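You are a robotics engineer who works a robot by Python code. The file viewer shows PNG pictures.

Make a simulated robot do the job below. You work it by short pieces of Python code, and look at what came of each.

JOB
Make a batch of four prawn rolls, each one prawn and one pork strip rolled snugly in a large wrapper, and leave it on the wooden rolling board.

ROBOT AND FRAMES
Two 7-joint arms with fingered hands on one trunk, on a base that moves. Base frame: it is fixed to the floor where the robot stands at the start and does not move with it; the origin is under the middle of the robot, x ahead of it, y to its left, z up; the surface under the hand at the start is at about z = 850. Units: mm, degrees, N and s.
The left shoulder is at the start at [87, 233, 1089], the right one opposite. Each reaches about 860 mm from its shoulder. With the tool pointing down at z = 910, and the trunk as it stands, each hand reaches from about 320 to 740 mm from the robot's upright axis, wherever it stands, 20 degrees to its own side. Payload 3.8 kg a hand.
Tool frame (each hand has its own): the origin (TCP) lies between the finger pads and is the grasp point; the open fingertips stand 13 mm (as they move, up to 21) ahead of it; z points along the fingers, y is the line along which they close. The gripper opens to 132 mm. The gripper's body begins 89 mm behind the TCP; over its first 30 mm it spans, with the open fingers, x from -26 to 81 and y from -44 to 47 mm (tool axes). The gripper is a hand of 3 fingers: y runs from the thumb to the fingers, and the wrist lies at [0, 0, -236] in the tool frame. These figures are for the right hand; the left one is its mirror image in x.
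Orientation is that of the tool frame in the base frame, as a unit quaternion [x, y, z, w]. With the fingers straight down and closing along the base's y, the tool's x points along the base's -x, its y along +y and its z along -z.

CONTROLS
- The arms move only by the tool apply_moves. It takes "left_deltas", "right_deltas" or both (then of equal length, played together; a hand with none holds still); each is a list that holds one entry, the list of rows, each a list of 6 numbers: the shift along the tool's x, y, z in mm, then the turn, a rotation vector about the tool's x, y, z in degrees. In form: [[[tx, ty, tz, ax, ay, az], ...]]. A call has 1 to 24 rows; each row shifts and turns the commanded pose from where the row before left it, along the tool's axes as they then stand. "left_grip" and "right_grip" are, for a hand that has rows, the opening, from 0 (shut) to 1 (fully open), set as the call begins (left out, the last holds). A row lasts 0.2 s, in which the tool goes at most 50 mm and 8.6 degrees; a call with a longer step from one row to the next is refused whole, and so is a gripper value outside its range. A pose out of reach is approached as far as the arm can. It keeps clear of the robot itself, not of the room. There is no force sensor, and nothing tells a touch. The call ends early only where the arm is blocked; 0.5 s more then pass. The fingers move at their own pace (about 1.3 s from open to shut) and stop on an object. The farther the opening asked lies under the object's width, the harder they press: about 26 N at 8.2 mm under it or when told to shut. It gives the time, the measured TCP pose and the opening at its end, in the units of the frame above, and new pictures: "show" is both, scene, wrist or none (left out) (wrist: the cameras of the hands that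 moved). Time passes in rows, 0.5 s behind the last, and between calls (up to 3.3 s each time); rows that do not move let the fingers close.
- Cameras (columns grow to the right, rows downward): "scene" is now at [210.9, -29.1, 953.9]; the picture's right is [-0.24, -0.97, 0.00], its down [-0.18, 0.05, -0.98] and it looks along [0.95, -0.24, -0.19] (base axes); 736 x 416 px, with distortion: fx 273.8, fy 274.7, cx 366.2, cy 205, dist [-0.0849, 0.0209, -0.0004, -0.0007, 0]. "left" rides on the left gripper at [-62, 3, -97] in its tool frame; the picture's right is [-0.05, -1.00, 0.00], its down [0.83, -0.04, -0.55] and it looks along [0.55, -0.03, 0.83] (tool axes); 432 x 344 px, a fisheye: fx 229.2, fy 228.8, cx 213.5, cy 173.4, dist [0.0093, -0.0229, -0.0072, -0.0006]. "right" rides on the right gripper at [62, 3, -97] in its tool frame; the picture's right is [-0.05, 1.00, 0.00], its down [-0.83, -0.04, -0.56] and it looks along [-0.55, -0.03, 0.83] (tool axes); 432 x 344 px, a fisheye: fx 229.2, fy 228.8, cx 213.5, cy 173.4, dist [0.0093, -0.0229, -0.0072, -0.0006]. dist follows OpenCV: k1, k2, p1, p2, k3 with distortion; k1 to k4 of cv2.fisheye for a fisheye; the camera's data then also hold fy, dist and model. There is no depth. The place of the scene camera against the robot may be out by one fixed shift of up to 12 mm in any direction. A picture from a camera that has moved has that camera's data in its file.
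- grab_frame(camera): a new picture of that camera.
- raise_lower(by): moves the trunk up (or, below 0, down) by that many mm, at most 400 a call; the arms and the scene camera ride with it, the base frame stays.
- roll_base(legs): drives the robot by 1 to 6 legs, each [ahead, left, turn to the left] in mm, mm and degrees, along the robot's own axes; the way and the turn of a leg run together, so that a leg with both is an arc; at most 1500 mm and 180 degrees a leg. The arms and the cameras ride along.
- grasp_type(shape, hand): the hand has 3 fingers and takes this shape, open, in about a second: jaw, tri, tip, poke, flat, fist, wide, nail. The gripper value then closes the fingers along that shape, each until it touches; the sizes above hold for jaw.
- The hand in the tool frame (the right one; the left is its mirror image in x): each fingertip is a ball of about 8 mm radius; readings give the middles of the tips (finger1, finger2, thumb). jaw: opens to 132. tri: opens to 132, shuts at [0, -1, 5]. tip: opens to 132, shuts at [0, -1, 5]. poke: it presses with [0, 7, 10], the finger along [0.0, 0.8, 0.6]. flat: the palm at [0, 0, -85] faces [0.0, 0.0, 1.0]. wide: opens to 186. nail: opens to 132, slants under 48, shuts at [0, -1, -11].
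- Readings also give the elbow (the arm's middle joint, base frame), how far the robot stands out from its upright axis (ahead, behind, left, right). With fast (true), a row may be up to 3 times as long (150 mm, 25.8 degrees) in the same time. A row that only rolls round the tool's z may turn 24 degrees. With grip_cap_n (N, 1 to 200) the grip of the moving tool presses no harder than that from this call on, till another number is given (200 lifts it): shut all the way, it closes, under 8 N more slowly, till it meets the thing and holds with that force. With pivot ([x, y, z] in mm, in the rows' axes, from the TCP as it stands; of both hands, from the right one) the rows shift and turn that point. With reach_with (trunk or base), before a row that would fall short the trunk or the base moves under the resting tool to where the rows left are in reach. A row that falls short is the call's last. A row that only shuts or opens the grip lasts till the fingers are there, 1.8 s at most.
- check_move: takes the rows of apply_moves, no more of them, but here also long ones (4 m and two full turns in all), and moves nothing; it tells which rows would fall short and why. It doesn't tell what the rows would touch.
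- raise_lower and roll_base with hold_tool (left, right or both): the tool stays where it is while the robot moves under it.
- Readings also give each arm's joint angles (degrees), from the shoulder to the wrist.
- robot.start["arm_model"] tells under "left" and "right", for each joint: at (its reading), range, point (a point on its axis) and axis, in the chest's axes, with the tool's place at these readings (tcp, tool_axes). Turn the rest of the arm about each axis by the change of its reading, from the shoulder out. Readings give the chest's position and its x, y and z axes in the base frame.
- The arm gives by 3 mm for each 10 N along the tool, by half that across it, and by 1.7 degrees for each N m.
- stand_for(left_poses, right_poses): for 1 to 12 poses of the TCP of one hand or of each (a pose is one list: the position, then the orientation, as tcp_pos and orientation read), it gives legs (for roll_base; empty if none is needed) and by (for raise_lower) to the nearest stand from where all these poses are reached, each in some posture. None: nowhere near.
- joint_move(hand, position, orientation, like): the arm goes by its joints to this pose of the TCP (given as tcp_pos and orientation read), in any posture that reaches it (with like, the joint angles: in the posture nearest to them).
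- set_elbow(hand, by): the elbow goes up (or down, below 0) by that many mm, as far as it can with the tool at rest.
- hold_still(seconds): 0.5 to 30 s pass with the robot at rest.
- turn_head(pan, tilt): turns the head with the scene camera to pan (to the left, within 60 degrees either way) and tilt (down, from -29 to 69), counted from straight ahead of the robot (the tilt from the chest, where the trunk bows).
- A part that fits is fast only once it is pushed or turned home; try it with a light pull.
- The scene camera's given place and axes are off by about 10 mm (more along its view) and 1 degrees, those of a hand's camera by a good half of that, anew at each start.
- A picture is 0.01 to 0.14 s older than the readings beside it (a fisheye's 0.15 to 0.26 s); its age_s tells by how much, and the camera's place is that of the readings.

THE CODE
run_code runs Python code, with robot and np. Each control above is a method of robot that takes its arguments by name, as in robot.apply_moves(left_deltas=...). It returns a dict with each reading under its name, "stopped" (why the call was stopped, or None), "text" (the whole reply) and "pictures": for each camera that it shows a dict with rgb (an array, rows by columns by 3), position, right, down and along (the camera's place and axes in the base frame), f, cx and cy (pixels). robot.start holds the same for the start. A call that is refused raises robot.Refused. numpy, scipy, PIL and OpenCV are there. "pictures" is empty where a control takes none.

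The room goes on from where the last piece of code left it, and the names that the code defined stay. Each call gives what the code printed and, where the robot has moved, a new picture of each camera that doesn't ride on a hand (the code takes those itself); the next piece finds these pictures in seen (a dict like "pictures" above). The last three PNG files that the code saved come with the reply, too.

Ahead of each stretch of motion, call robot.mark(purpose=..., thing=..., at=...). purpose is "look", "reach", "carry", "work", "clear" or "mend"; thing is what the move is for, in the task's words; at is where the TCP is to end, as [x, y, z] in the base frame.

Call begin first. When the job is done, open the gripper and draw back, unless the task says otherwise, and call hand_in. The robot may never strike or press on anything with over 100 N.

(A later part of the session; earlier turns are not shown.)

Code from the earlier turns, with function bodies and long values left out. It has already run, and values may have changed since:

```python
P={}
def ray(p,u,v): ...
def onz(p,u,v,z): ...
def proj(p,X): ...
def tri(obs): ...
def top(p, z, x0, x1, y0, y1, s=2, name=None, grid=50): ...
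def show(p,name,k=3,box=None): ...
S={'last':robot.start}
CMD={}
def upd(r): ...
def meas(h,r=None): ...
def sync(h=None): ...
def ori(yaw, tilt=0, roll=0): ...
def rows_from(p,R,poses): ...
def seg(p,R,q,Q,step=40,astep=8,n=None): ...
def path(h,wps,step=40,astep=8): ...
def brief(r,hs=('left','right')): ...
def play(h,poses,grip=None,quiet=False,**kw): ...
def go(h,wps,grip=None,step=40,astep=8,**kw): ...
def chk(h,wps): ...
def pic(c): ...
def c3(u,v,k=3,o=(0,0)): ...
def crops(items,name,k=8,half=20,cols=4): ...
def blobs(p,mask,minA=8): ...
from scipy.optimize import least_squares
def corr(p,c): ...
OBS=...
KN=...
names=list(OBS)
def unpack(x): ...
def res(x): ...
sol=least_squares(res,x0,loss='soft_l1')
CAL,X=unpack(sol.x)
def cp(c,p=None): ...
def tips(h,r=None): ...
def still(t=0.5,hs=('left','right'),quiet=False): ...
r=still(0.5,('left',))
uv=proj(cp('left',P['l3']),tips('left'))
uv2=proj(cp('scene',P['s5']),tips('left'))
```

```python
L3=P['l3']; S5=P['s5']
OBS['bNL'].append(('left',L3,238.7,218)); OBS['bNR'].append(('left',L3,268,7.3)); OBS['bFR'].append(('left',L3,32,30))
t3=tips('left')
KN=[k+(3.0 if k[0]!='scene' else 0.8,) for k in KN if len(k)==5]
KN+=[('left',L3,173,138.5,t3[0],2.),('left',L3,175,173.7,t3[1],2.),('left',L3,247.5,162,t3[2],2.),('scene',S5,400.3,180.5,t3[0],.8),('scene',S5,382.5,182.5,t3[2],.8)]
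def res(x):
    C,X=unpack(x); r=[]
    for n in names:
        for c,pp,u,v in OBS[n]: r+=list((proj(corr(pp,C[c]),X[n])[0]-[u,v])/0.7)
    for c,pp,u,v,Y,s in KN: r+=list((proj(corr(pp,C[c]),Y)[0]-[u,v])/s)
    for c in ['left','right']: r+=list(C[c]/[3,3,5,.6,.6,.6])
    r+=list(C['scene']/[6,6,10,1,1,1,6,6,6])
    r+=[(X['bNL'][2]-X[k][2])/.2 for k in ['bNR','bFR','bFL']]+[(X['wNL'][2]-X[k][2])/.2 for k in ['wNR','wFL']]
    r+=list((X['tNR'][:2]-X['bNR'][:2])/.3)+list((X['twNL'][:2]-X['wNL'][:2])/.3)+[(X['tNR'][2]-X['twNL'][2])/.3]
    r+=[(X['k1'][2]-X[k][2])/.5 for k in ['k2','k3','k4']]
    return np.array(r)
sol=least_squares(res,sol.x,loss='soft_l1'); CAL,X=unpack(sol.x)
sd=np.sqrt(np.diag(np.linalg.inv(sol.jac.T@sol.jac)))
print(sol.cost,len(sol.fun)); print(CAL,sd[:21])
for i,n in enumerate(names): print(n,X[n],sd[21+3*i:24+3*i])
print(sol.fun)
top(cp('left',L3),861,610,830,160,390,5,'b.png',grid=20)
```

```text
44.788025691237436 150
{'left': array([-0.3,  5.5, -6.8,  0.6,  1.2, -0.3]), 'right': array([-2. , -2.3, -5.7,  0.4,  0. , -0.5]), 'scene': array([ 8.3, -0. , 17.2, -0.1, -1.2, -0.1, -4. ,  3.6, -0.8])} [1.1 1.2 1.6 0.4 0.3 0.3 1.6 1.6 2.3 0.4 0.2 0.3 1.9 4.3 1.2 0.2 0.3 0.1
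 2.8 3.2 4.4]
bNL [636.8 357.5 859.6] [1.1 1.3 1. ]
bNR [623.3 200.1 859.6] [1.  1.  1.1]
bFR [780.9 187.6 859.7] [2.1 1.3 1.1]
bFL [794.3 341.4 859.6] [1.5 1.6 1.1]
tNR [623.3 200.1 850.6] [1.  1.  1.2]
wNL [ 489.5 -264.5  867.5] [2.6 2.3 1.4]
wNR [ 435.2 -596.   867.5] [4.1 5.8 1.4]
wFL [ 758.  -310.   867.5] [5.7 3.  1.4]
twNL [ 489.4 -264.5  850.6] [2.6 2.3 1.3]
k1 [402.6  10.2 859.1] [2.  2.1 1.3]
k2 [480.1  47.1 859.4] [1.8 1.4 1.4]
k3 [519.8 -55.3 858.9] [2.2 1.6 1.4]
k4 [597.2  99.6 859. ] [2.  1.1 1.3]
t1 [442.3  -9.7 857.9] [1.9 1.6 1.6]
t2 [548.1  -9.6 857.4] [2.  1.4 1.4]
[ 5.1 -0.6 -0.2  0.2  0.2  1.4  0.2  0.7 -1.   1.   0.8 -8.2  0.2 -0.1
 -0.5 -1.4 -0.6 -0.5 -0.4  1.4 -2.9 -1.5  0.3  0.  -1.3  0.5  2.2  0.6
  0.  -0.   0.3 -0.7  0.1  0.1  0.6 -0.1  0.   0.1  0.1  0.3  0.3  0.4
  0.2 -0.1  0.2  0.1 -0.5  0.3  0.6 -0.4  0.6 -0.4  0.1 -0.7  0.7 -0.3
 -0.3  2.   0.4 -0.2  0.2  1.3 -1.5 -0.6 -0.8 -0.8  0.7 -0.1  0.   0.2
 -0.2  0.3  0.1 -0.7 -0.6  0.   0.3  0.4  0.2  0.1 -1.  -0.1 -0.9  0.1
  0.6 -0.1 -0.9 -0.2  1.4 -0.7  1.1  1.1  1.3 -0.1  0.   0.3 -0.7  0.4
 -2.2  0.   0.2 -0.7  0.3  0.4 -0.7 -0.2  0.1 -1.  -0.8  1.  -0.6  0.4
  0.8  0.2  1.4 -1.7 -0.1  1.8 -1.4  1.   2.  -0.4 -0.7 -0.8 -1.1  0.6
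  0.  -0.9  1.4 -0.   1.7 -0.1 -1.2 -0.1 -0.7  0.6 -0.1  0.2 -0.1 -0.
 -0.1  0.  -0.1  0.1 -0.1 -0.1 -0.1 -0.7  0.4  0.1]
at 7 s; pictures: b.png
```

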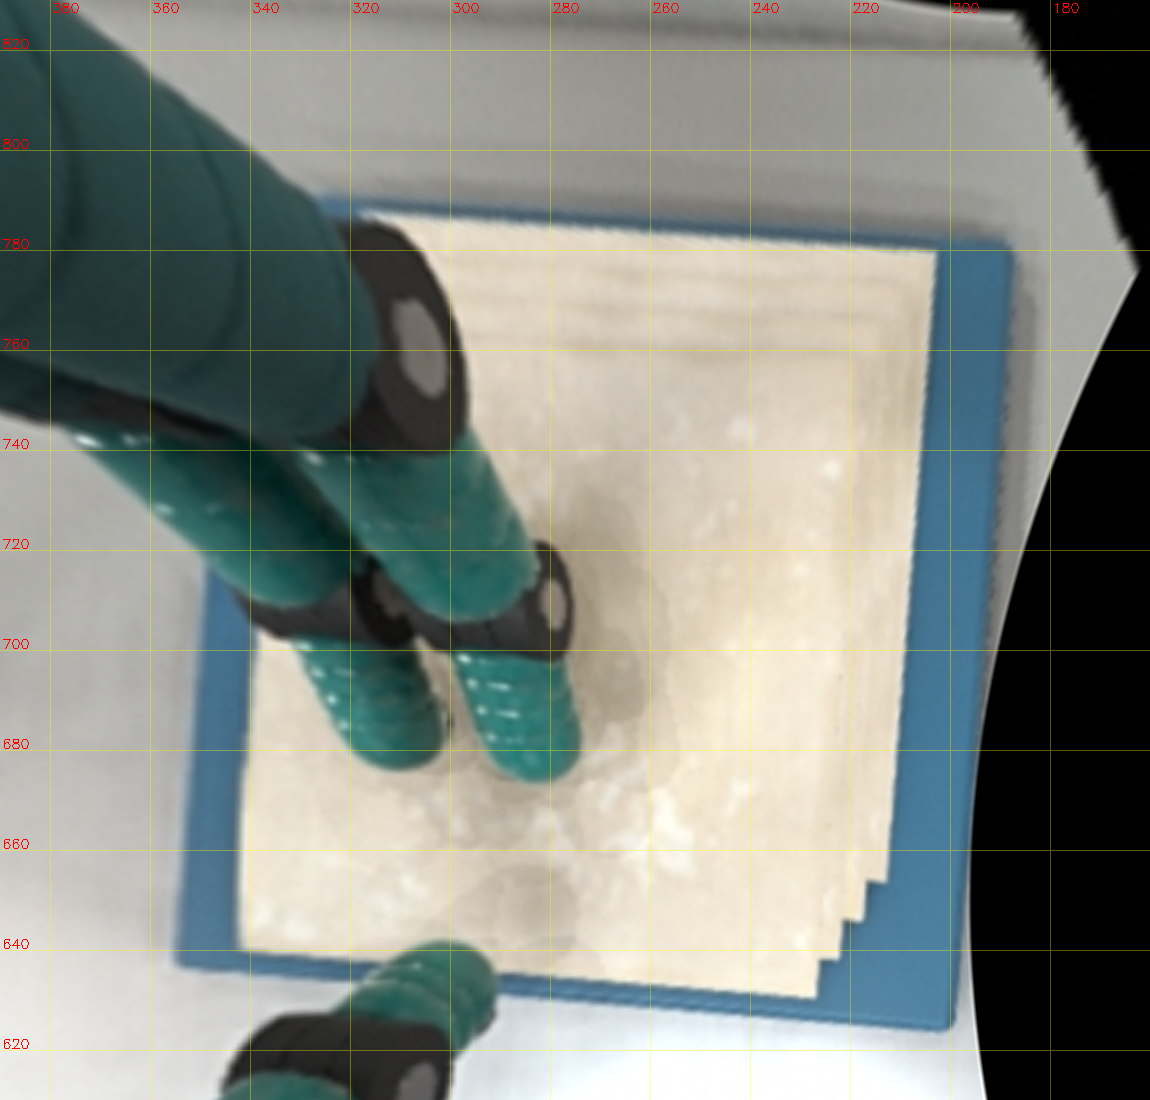

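```python
sync('left')
robot.mark(purpose='reach',thing='top wrapper',at=[663,283,874])
Rg=ori(-4.5,4)
r=go('left',[([663,283.5,879],Rg)],step=5)
print(tips('left'))
for z in [877,875]:
    r=go('left',[([663,283.5,z],Rg)],step=5); print(tips('left').round(1).tolist(),r['left_fingertips'])
show(pic('left'),'a.png',3); show(pic('scene'),'b.png',8,(340,135,480,220))
```

```text
t=7.8 stopped=None
 left: [661.9 283.1 878.4] cmd-meas [1.1 0.4 0.6] dR 0.2 w=26.2 J=[108.7, 59.1, -72.2, 61.6, -88.5, 88.6, -157.6] elb=[368.7, 394.0, 1105.5]
[[682.3 268.9 875.3]
 [684.4 293.3 874.7]
 [640.3 285.  873. ]]
t=8.2 stopped=None
 left: [661.5 283.1 878. ] cmd-meas [ 1.5  0.4 -1. ] dR 0.2 w=26.2 J=[108.6, 59.1, -72.2, 61.5, -88.5, 88.6, -157.7] elb=[368.7, 394.0, 1105.5]
[[681.9, 268.9, 874.9], [684.0, 293.3, 874.3], [639.9, 285.0, 872.6]] [[-12.5, 21.2, 4.5], [12.0, 21.3, 5.1], [0.2, -22.0, 3.9]]
t=8.9 stopped=None
 left: [661.4 284.6 877.8] cmd-meas [ 1.6 -1.1 -2.8] dR 0.4 w=24.3 J=[108.7, 58.9, -72.2, 61.3, -88.5, 88.8, -157.8] elb=[367.5, 392.5, 1101.6]
[[681.8, 270.4, 874.6], [683.9, 294.9, 874.1], [641.0, 285.7, 872.1]] [[-12.5, 21.2, 4.5], [12.0, 21.3, 5.1], [-0.5, -20.7, 4.4]]
at 9 s; pictures: scene, a.png, b.png
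```

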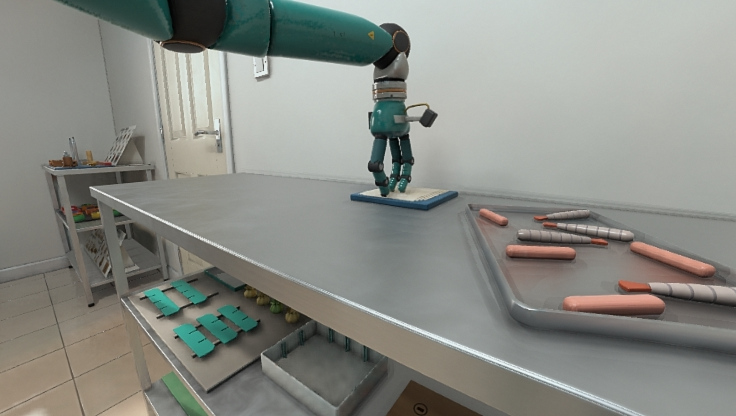

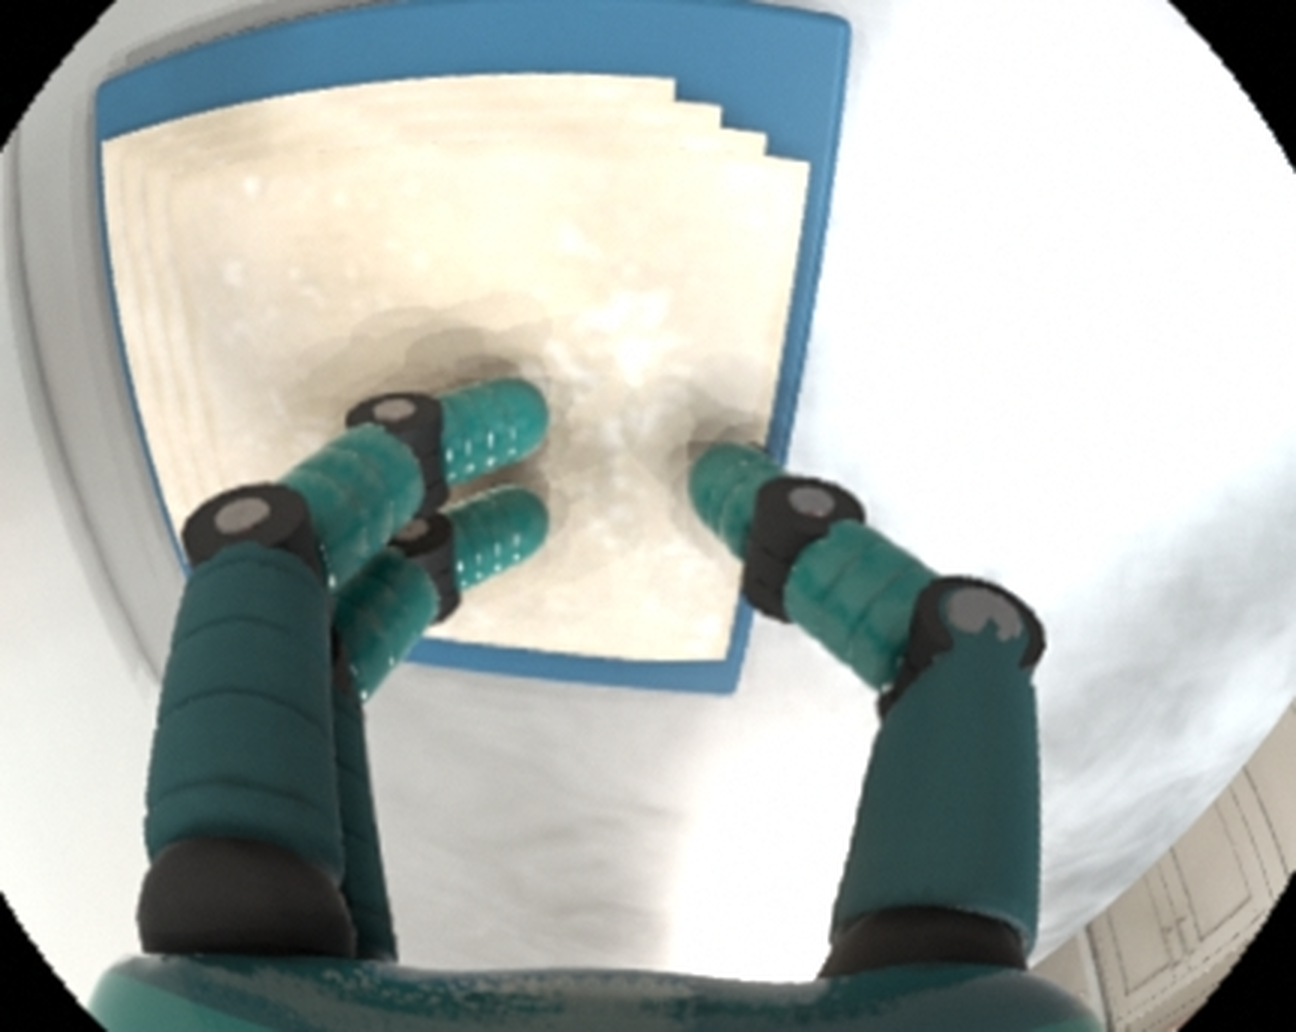

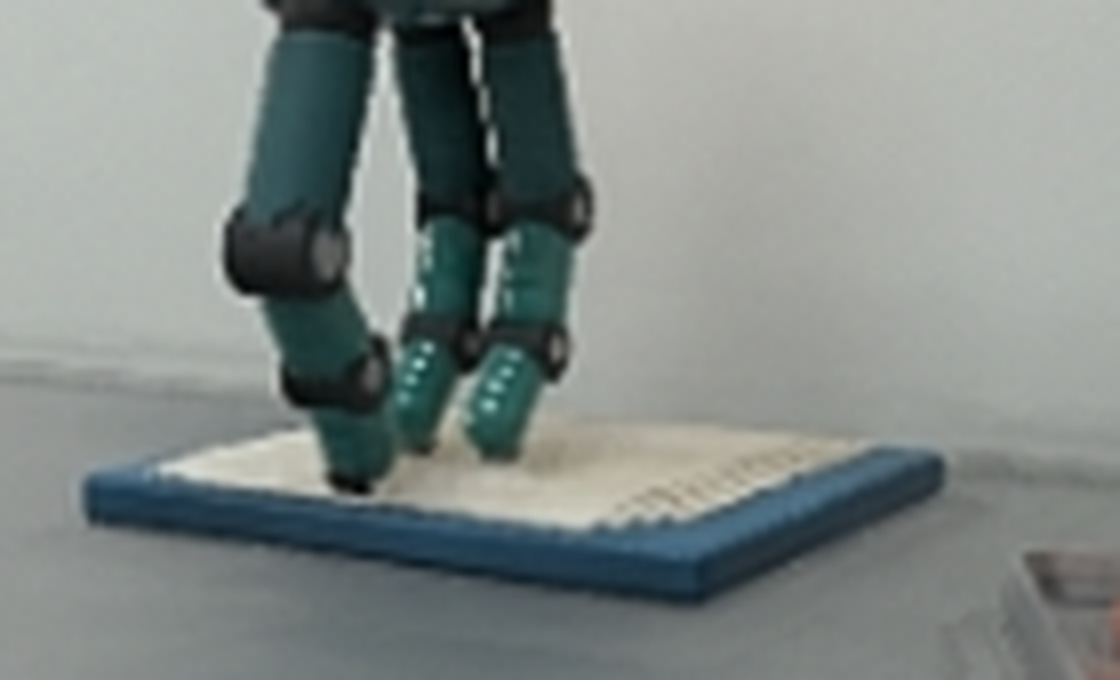

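```python
Rg=ori(-4.5,1)
r=go('left',[([663,283.5,874.3],Rg)],step=5); print(tips('left').round(1).tolist(),r['left_fingertips'])
def hold(h,n): return [CMD[h]]*n
r=play('left',hold('left',2),grip=0.1); print(tips('left').round(1).tolist(),r['left_fingertips'])
show(pic('left'),'a.png',3); show(pic('scene'),'b.png',8,(340,135,480,220))
```

```text
t=9.6 stopped=None
 left: [663.9 283.8 878.1] cmd-meas [-0.9 -0.3 -3.8] dR 0.6 w=25.9 J=[109.4, 56.6, -72.6, 56.8, -87.9, 90.9, -159.9] elb=[375.3, 384.2, 1099.2]
[[683.2, 270.3, 873.8], [684.7, 293.8, 874.0], [641.2, 285.8, 873.2]] [[-11.9, 20.2, 4.8], [11.6, 19.8, 4.7], [0.2, -22.9, 4.3]]
t=10.5 stopped=None
 left: [663.7 283.6 874.5] cmd-meas [-0.7 -0.1 -0.2] dR 0.6 w=13.7 J=[109.2, 56.7, -72.6, 57.0, -88.0, 90.6, -159.8] elb=[377.8, 380.8, 1102.6]
[[672.3, 271.1, 872.2], [674.0, 295.2, 872.9], [659.9, 284.0, 875.1]] [[-11.8, 9.5, 2.5], [12.4, 9.3, 1.9], [0.1, -3.8, -0.7]]
at 11 s; pictures: scene, a.png, b.png
```

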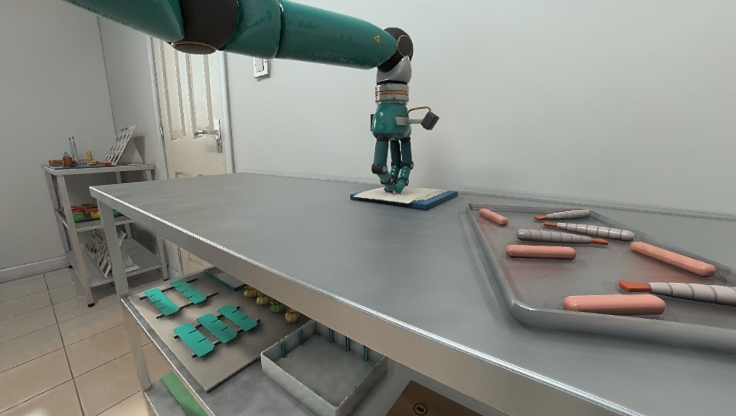

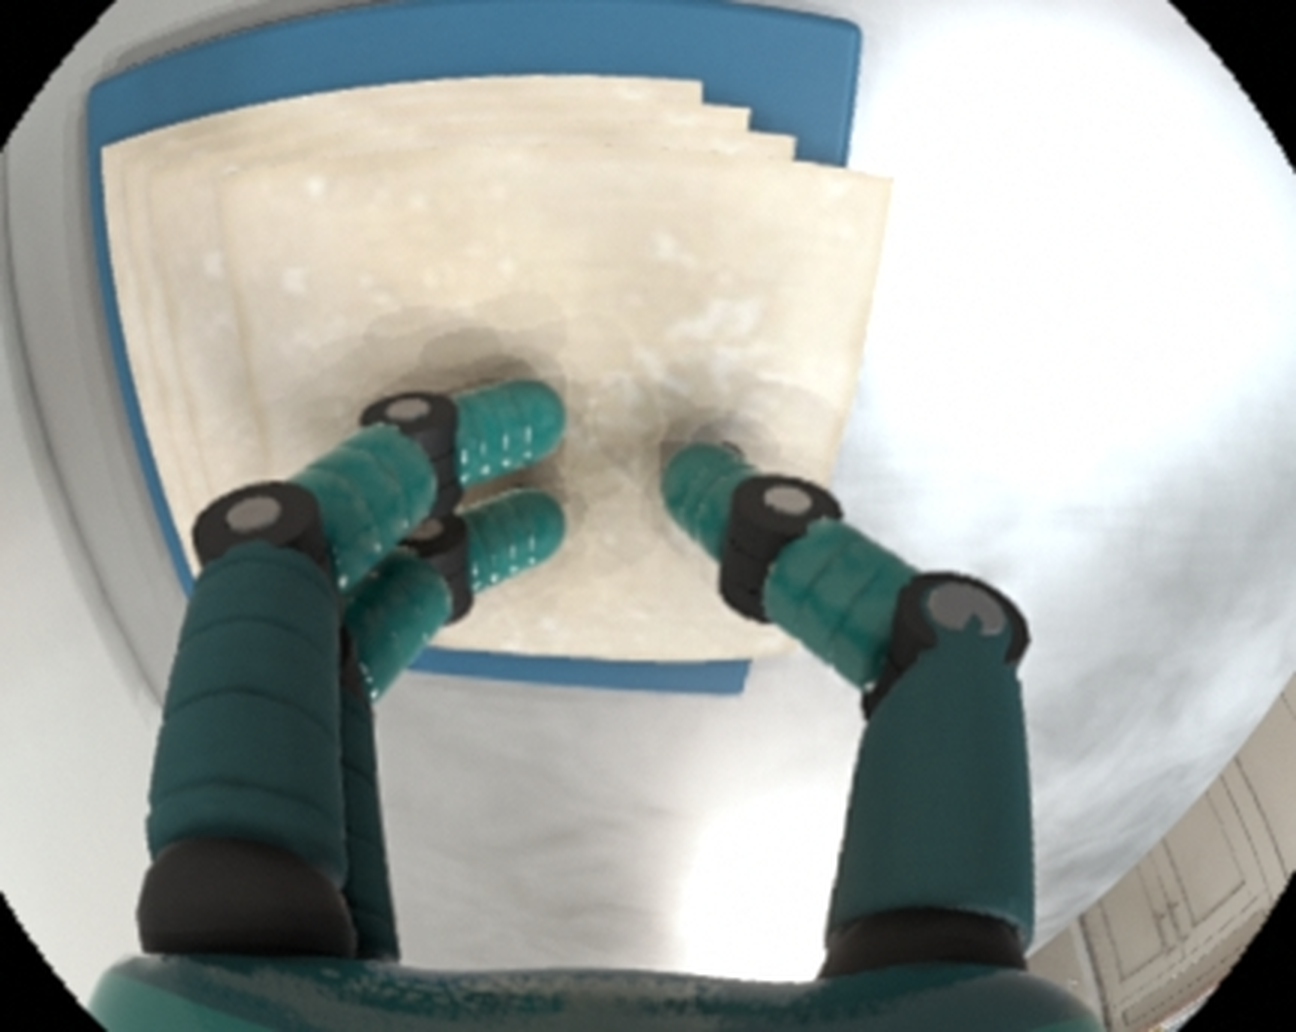

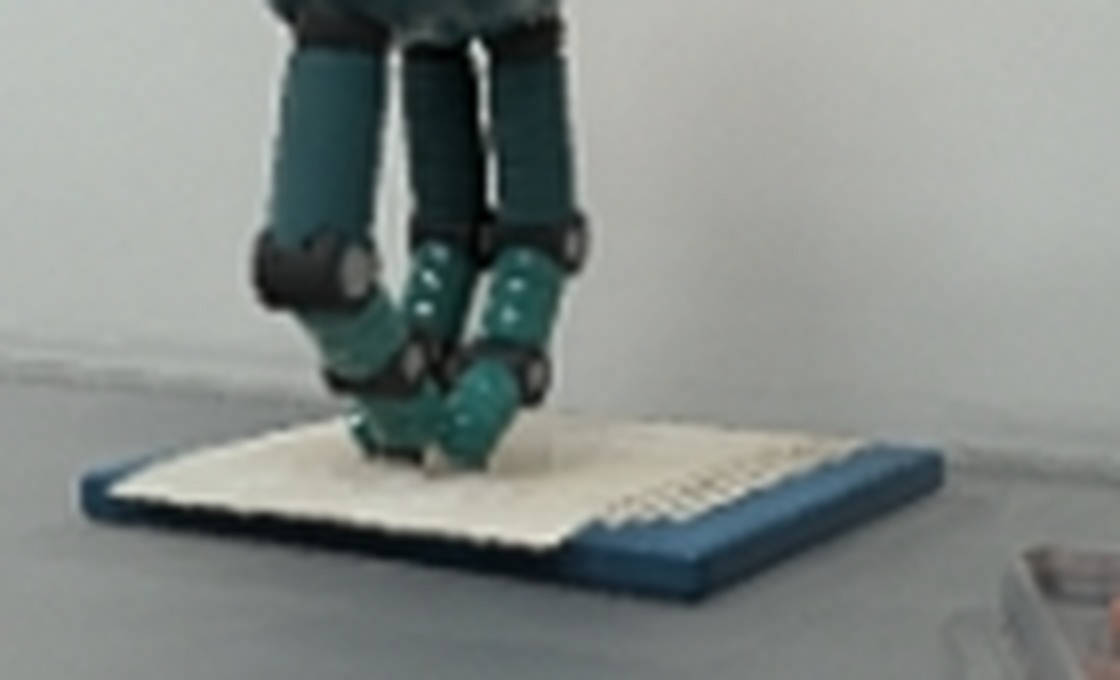

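```python
r=still(0.5,('left',)); print(tips('left').round(1).tolist(),r['left_fingertips'])
p=cp('left'); s=cp('scene')
show(p,'a.png',3); show(s,'b.png',10,(340,165,470,220))
top(p,863,600,800,180,370,5,'c.png',grid=20)
```

```text
t=11.2 stopped=None
 left: [662.1 283.  879.1] cmd-meas [ 0.9  0.5 -4.8] dR 0.5 w=12.9 J=[109.4, 56.7, -72.6, 57.0, -87.8, 91.1, -159.8] elb=[373.2, 379.7, 1100.0]
[[674.5, 269.6, 874.5], [675.7, 293.4, 874.0], [646.1, 284.2, 874.9]] [[-12.4, 13.3, 4.9], [11.5, 12.6, 5.4], [-0.1, -16.1, 3.8]]
at 11 s; pictures: scene, a.png, b.png, c.png
```

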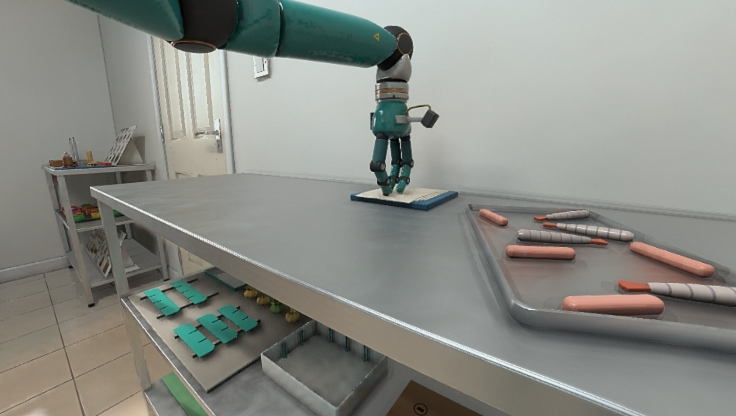

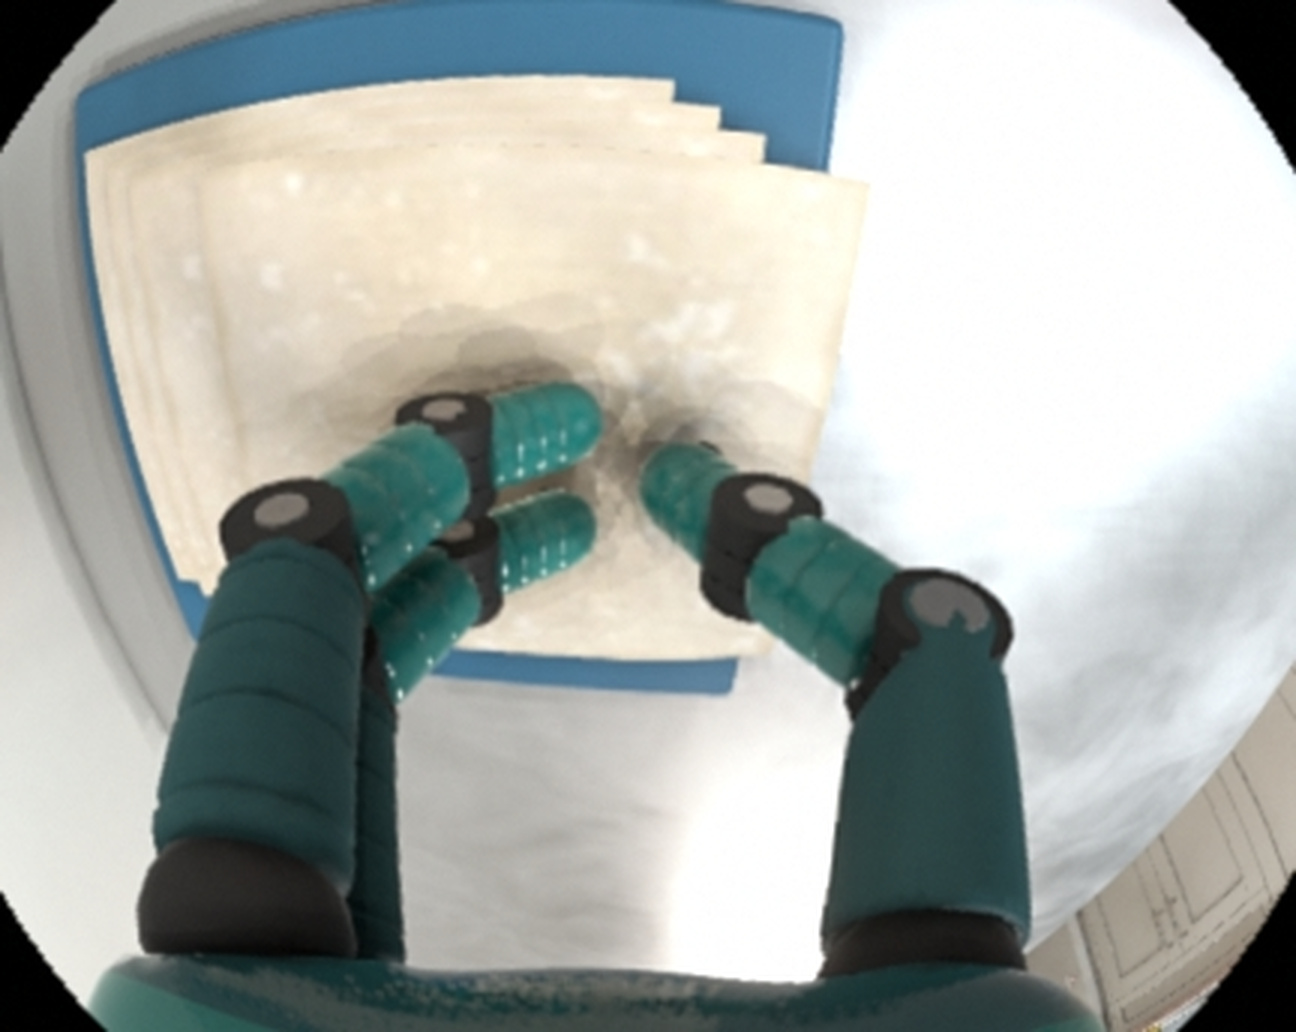

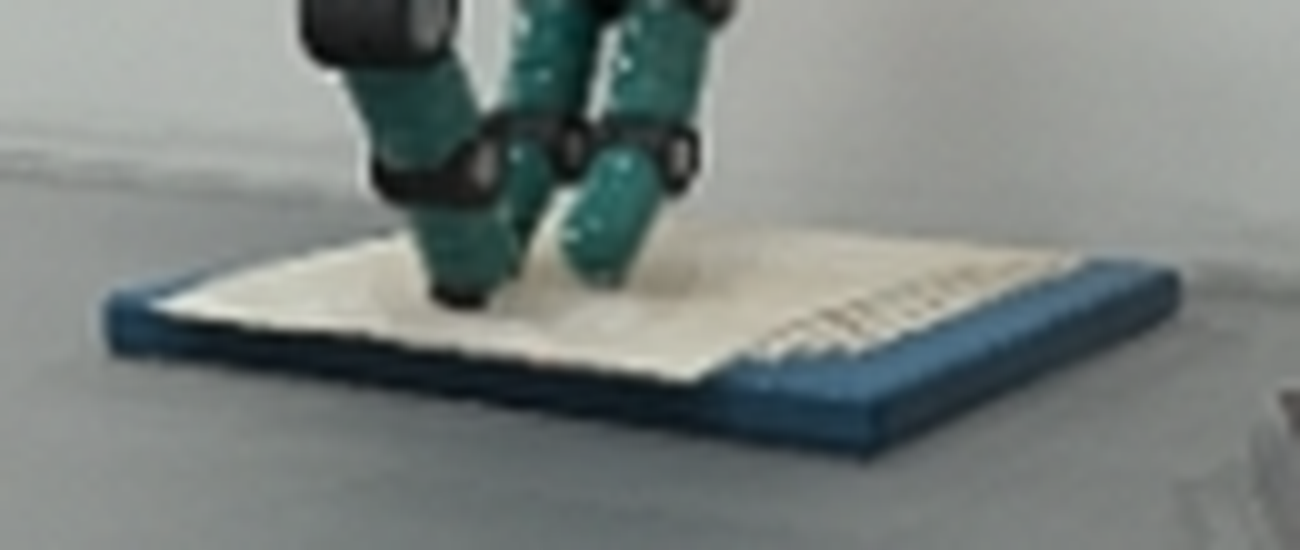

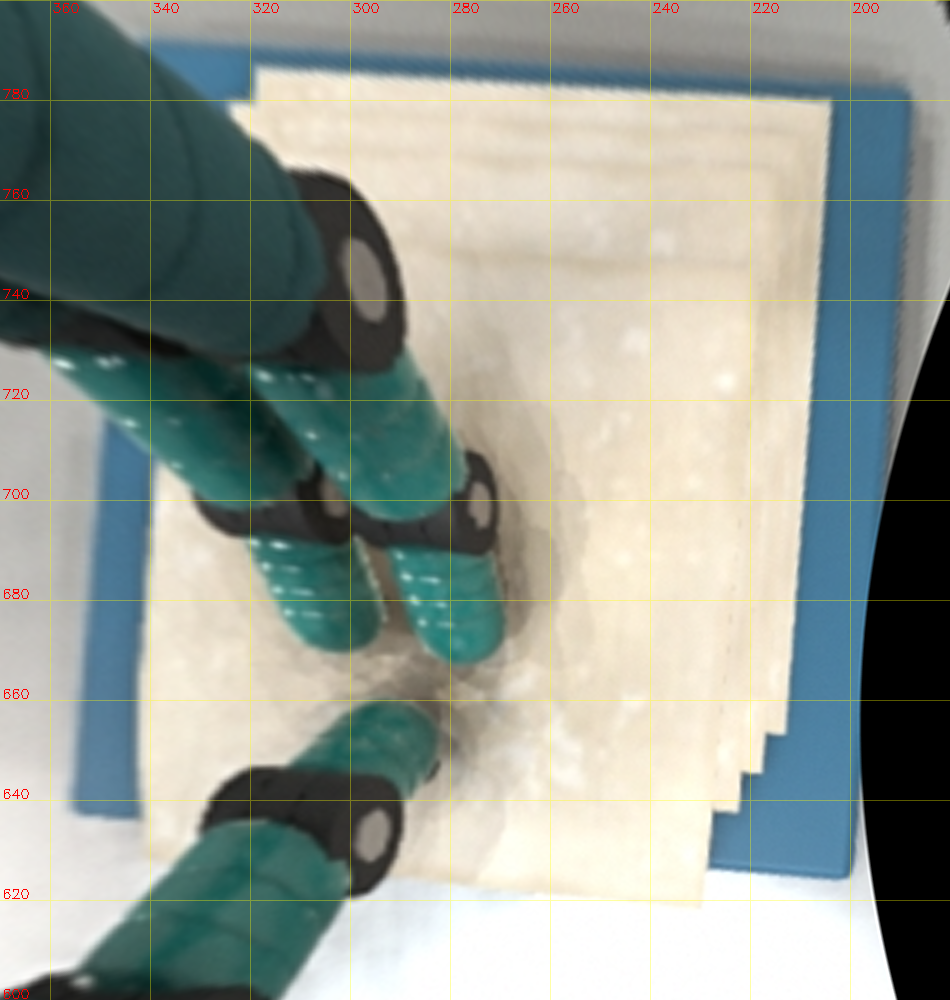

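```python
print(tri([(p,*c3(868,183)),(s,*c3(700,378,10,(340,165)))]), tri([(p,*c3(843,20)),(s,*c3(872,402,10,(340,165)))]))
def hd(a): return np.array([np.cos(np.radians(a)),np.sin(np.radians(a)),0])
Z=np.array([0,0,1.])
robot.mark(purpose='work',thing='top wrapper',at=[656,284,877])
p0=CMD['left'][0]
r=go('left',[(p0+Z*2.5,Rg),(p0+Z*2.5-7*hd(-4.5),Rg,3.5),(p0+Z*14-9*hd(-4.5),Rg)])
print(tips('left').round(1).tolist(),r['left_fingertips'])
r=still(0.5,('left',))
p=cp('left'); s=cp('scene')
show(p,'a.png',3); show(s,'b.png',10,(340,165,470,220))
top(p,862,600,800,180,370,5,'c.png',grid=20)
```

```text
(array([618.7, 229.1, 861.8]), [0.7487485430223187, 0.7487485430222057]) (array([623.2, 200. , 860. ]), [0.8995711780694786, 0.8995711780695265])
t=12.5 stopped=None
 left: [655.5 284.6 888.5] cmd-meas [-1.5 -0.4 -0.2] dR 0.3 w=12.9 J=[109.8, 58.5, -72.2, 60.0, -87.4, 92.1, -158.4] elb=[372.2, 389.0, 1106.0]
[[672.8, 271.4, 882.0], [672.9, 294.5, 883.1], [639.5, 285.8, 884.4]] [[-11.8, 18.2, 6.9], [11.3, 16.4, 5.8], [-0.1, -16.1, 3.8]]
t=13.0 stopped=None
 left: [655.7 284.7 888.5] cmd-meas [-1.7 -0.5 -0.2] dR 0.4 w=13.0 J=[109.8, 58.5, -72.2, 59.9, -87.4, 92.1, -158.4] elb=[372.2, 389.0, 1106.0]
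at 13 s; pictures: scene, a.png, b.png, c.png
```

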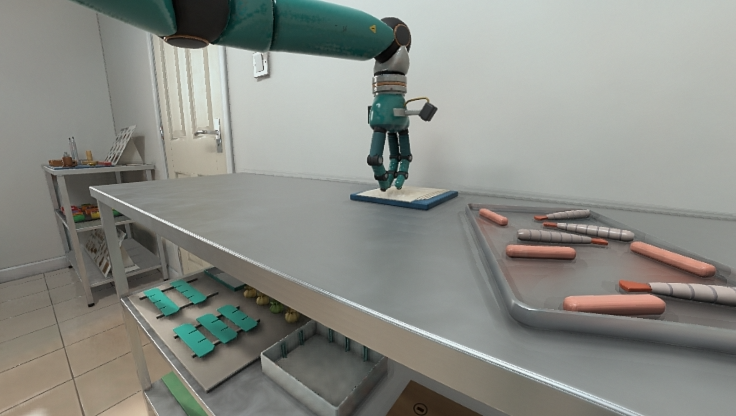

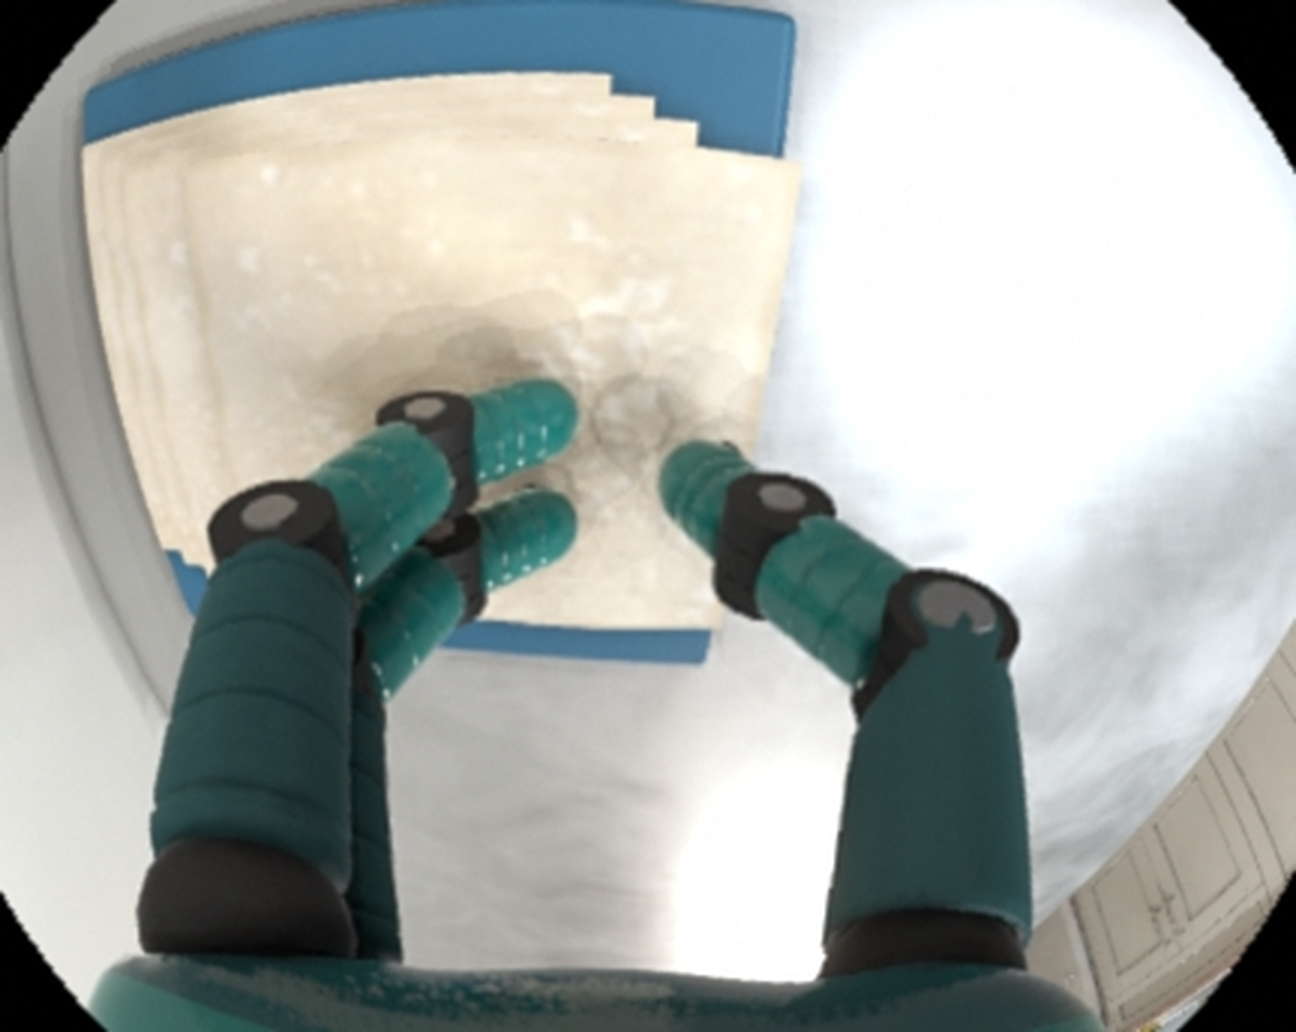

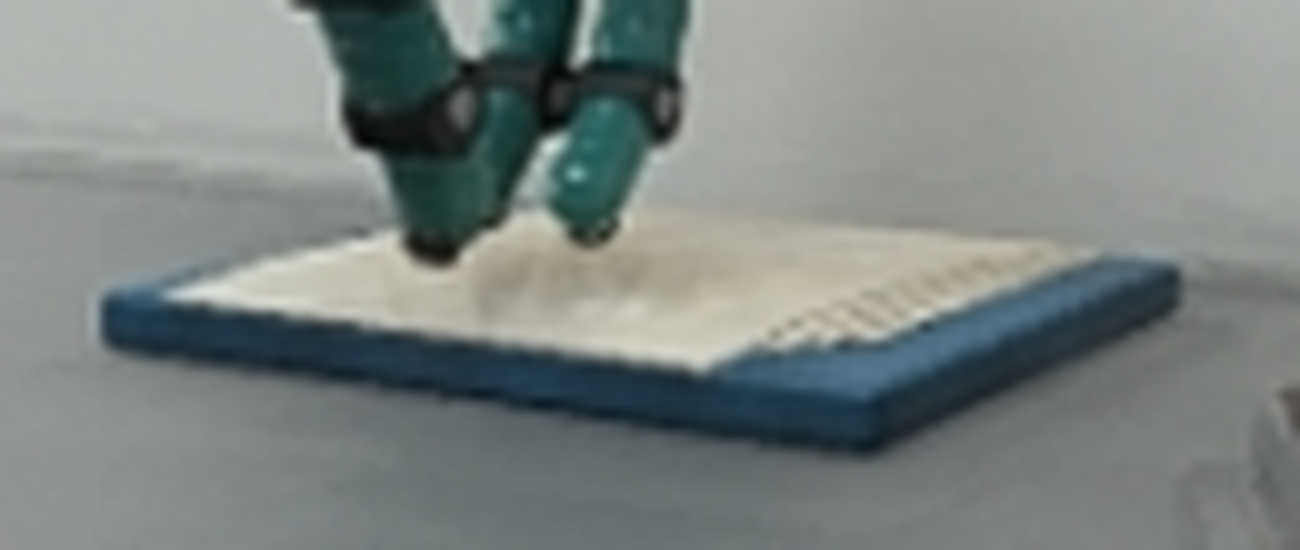

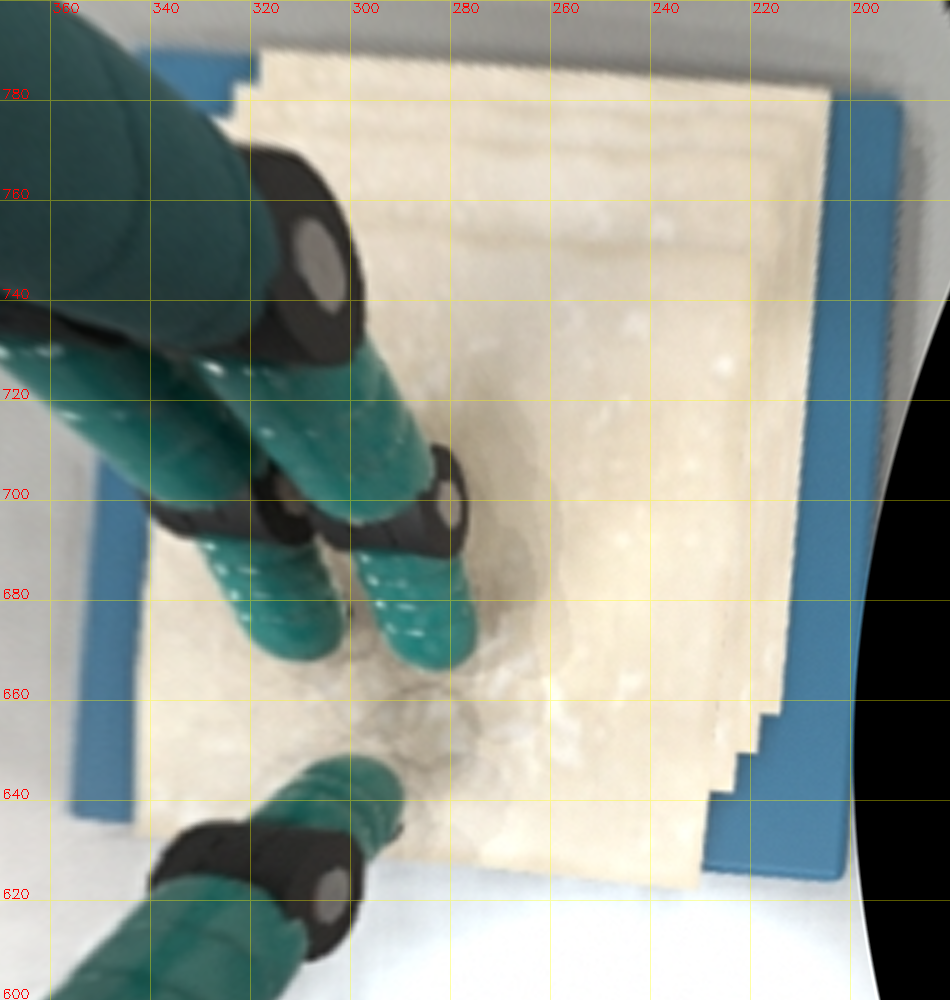

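```python
print(S['last']['text'])
print(tri([(p,*c3(801,162)),(s,*c3(708,373,10,(340,165)))]), tri([(p,*c3(795,17)),(s,*c3(872,398,10,(340,165)))]))
show(p,'a.png',8,(140,90,290,220))
```

```text
time_s: 13.0
left_tcp_pos: [655.7, 284.7, 888.5]
left_orientation: [0.735, 0.678, 0.009, 0.006]
left_grip_width: 13.0
left_shape: jaw
left_fingertips: [[-12.0, 14.6, 6.1], [11.9, 15.3, 4.8], [-0.1, -16.1, 3.8]]
left_joint angles: [109.8, 58.5, -72.2, 59.9, -87.4, 92.1, -158.4]
left_elbow: [372.2, 389.0, 1106.0]
right_tcp_pos: [447.4, -210.4, 1110.4]
right_orientation: [0.001, 1.0, -0.001, 0.0]
right_grip_width: 131.8
right_shape: jaw
right_fingertips: [[11.5, 73.9, 4.7], [-12.0, 73.9, 5.2], [0.8, -74.9, 4.4]]
right_joint angles: [129.5, 73.9, -60.2, 99.9, 116.7, -115.0, -26.1]
right_elbow: [306.5, -435.2, 1210.0]
trunk travel left (down, up): [-375.0, 107.0]
robot x, y, heading: [-2.6, 3.4, 0.1]
stands out: [712.0, 280.0, 454.0, 508.0]
chest position: [40.9, 0.5, 1075.7]
chest axes: [[0.8939, 0.0, -0.4482], [0.0, 1.0, 0.0], [0.4482, 0.0, 0.8939]]
head pan, tilt: [30.0, 11.9]
(array([622.6, 229.3, 861.1]), [1.0243308562399664, 1.0243308562399478]) (array([623.6, 201. , 859.7]), [0.1575380975152318, 0.1575380975152673])
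at 13 s; pictures: a.png
```

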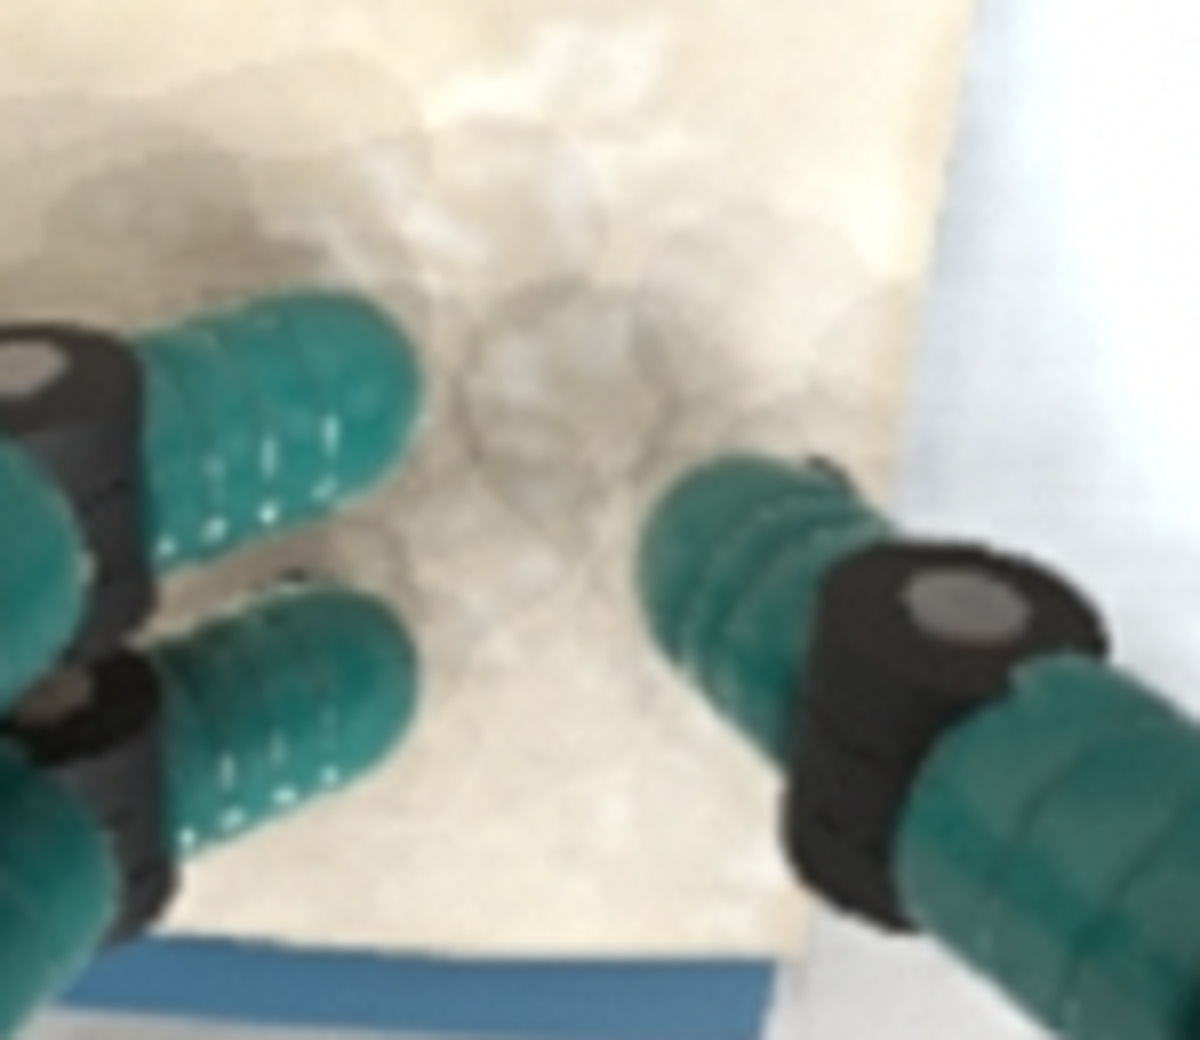

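```python
def fpose(F,yaw,tilt,w):
    R=ori(yaw,tilt); return (np.array(F,float)-R.apply([0,8.3+w/2,5]),R)
def tpose(Th,yaw,tilt,w):
    R=ori(yaw,tilt); return (np.array(Th,float)-R.apply([0,-9.3-w/2,3.8]),R)
def pt(h,r=None):
    r=r or S['last']; t=tips(h,r); print('   F',t[:2].mean(0),'Th',t[2],'w',r[h+'_grip_width'],'d',CMD[h][0]-meas(h,r)[0],r[h+'_fingertips'])
def views(box=(340,165,470,220),k=10,h='left'):
    global p,s
    p=cp(h); s=cp('scene'); show(p,'a.png',3); show(s,'b.png',k,box)
robot.mark(purpose='reach',thing='top wrapper',at=[632,286,872])
sync('left')
YW=-4.5
r=go('left',[fpose([650,285,880],YW,14,21),fpose([650,285,875.5],YW,14,21)],grip=21/132,step=8,astep=5); pt('left')
for z in [874,872.5]:
    r=go('left',[fpose([650,285,z],YW,14,21)],quiet=True); pt('left')
views()
```

```text
t=14.3 stopped=None
 left: [632.  287.  874.9] cmd-meas [-1.4 -0.5  0.9] dR 0.3 w=19.8 J=[103.4, 72.0, -70.1, 86.8, -93.4, 78.3, -144.6] elb=[325.2, 454.9, 1105.5]
   F [650.8 285.3 874.1] Th [613.6 288.  865.9] w 19.8 d [-1.4 -0.5  0.9] [[-12.8, 17.7, 5.8], [12.1, 18.5, 4.8], [-0.3, -20.1, 4.3]]
   F [650.2 285.3 873.4] Th [612.9 288.  865.2] w 19.8 d [-0.8 -0.5  0.1] [[-12.8, 17.7, 5.8], [12.1, 18.5, 4.8], [-0.3, -20.1, 4.3]]
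   F [650.8 283.9 872.8] Th [613.1 286.3 864.2] w 20.6 d [-0.9  1.2 -0.4] [[-12.1, 18.8, 5.4], [12.1, 18.5, 4.8], [-0.3, -20.1, 4.3]]
at 16 s; pictures: scene, a.png, b.png
```

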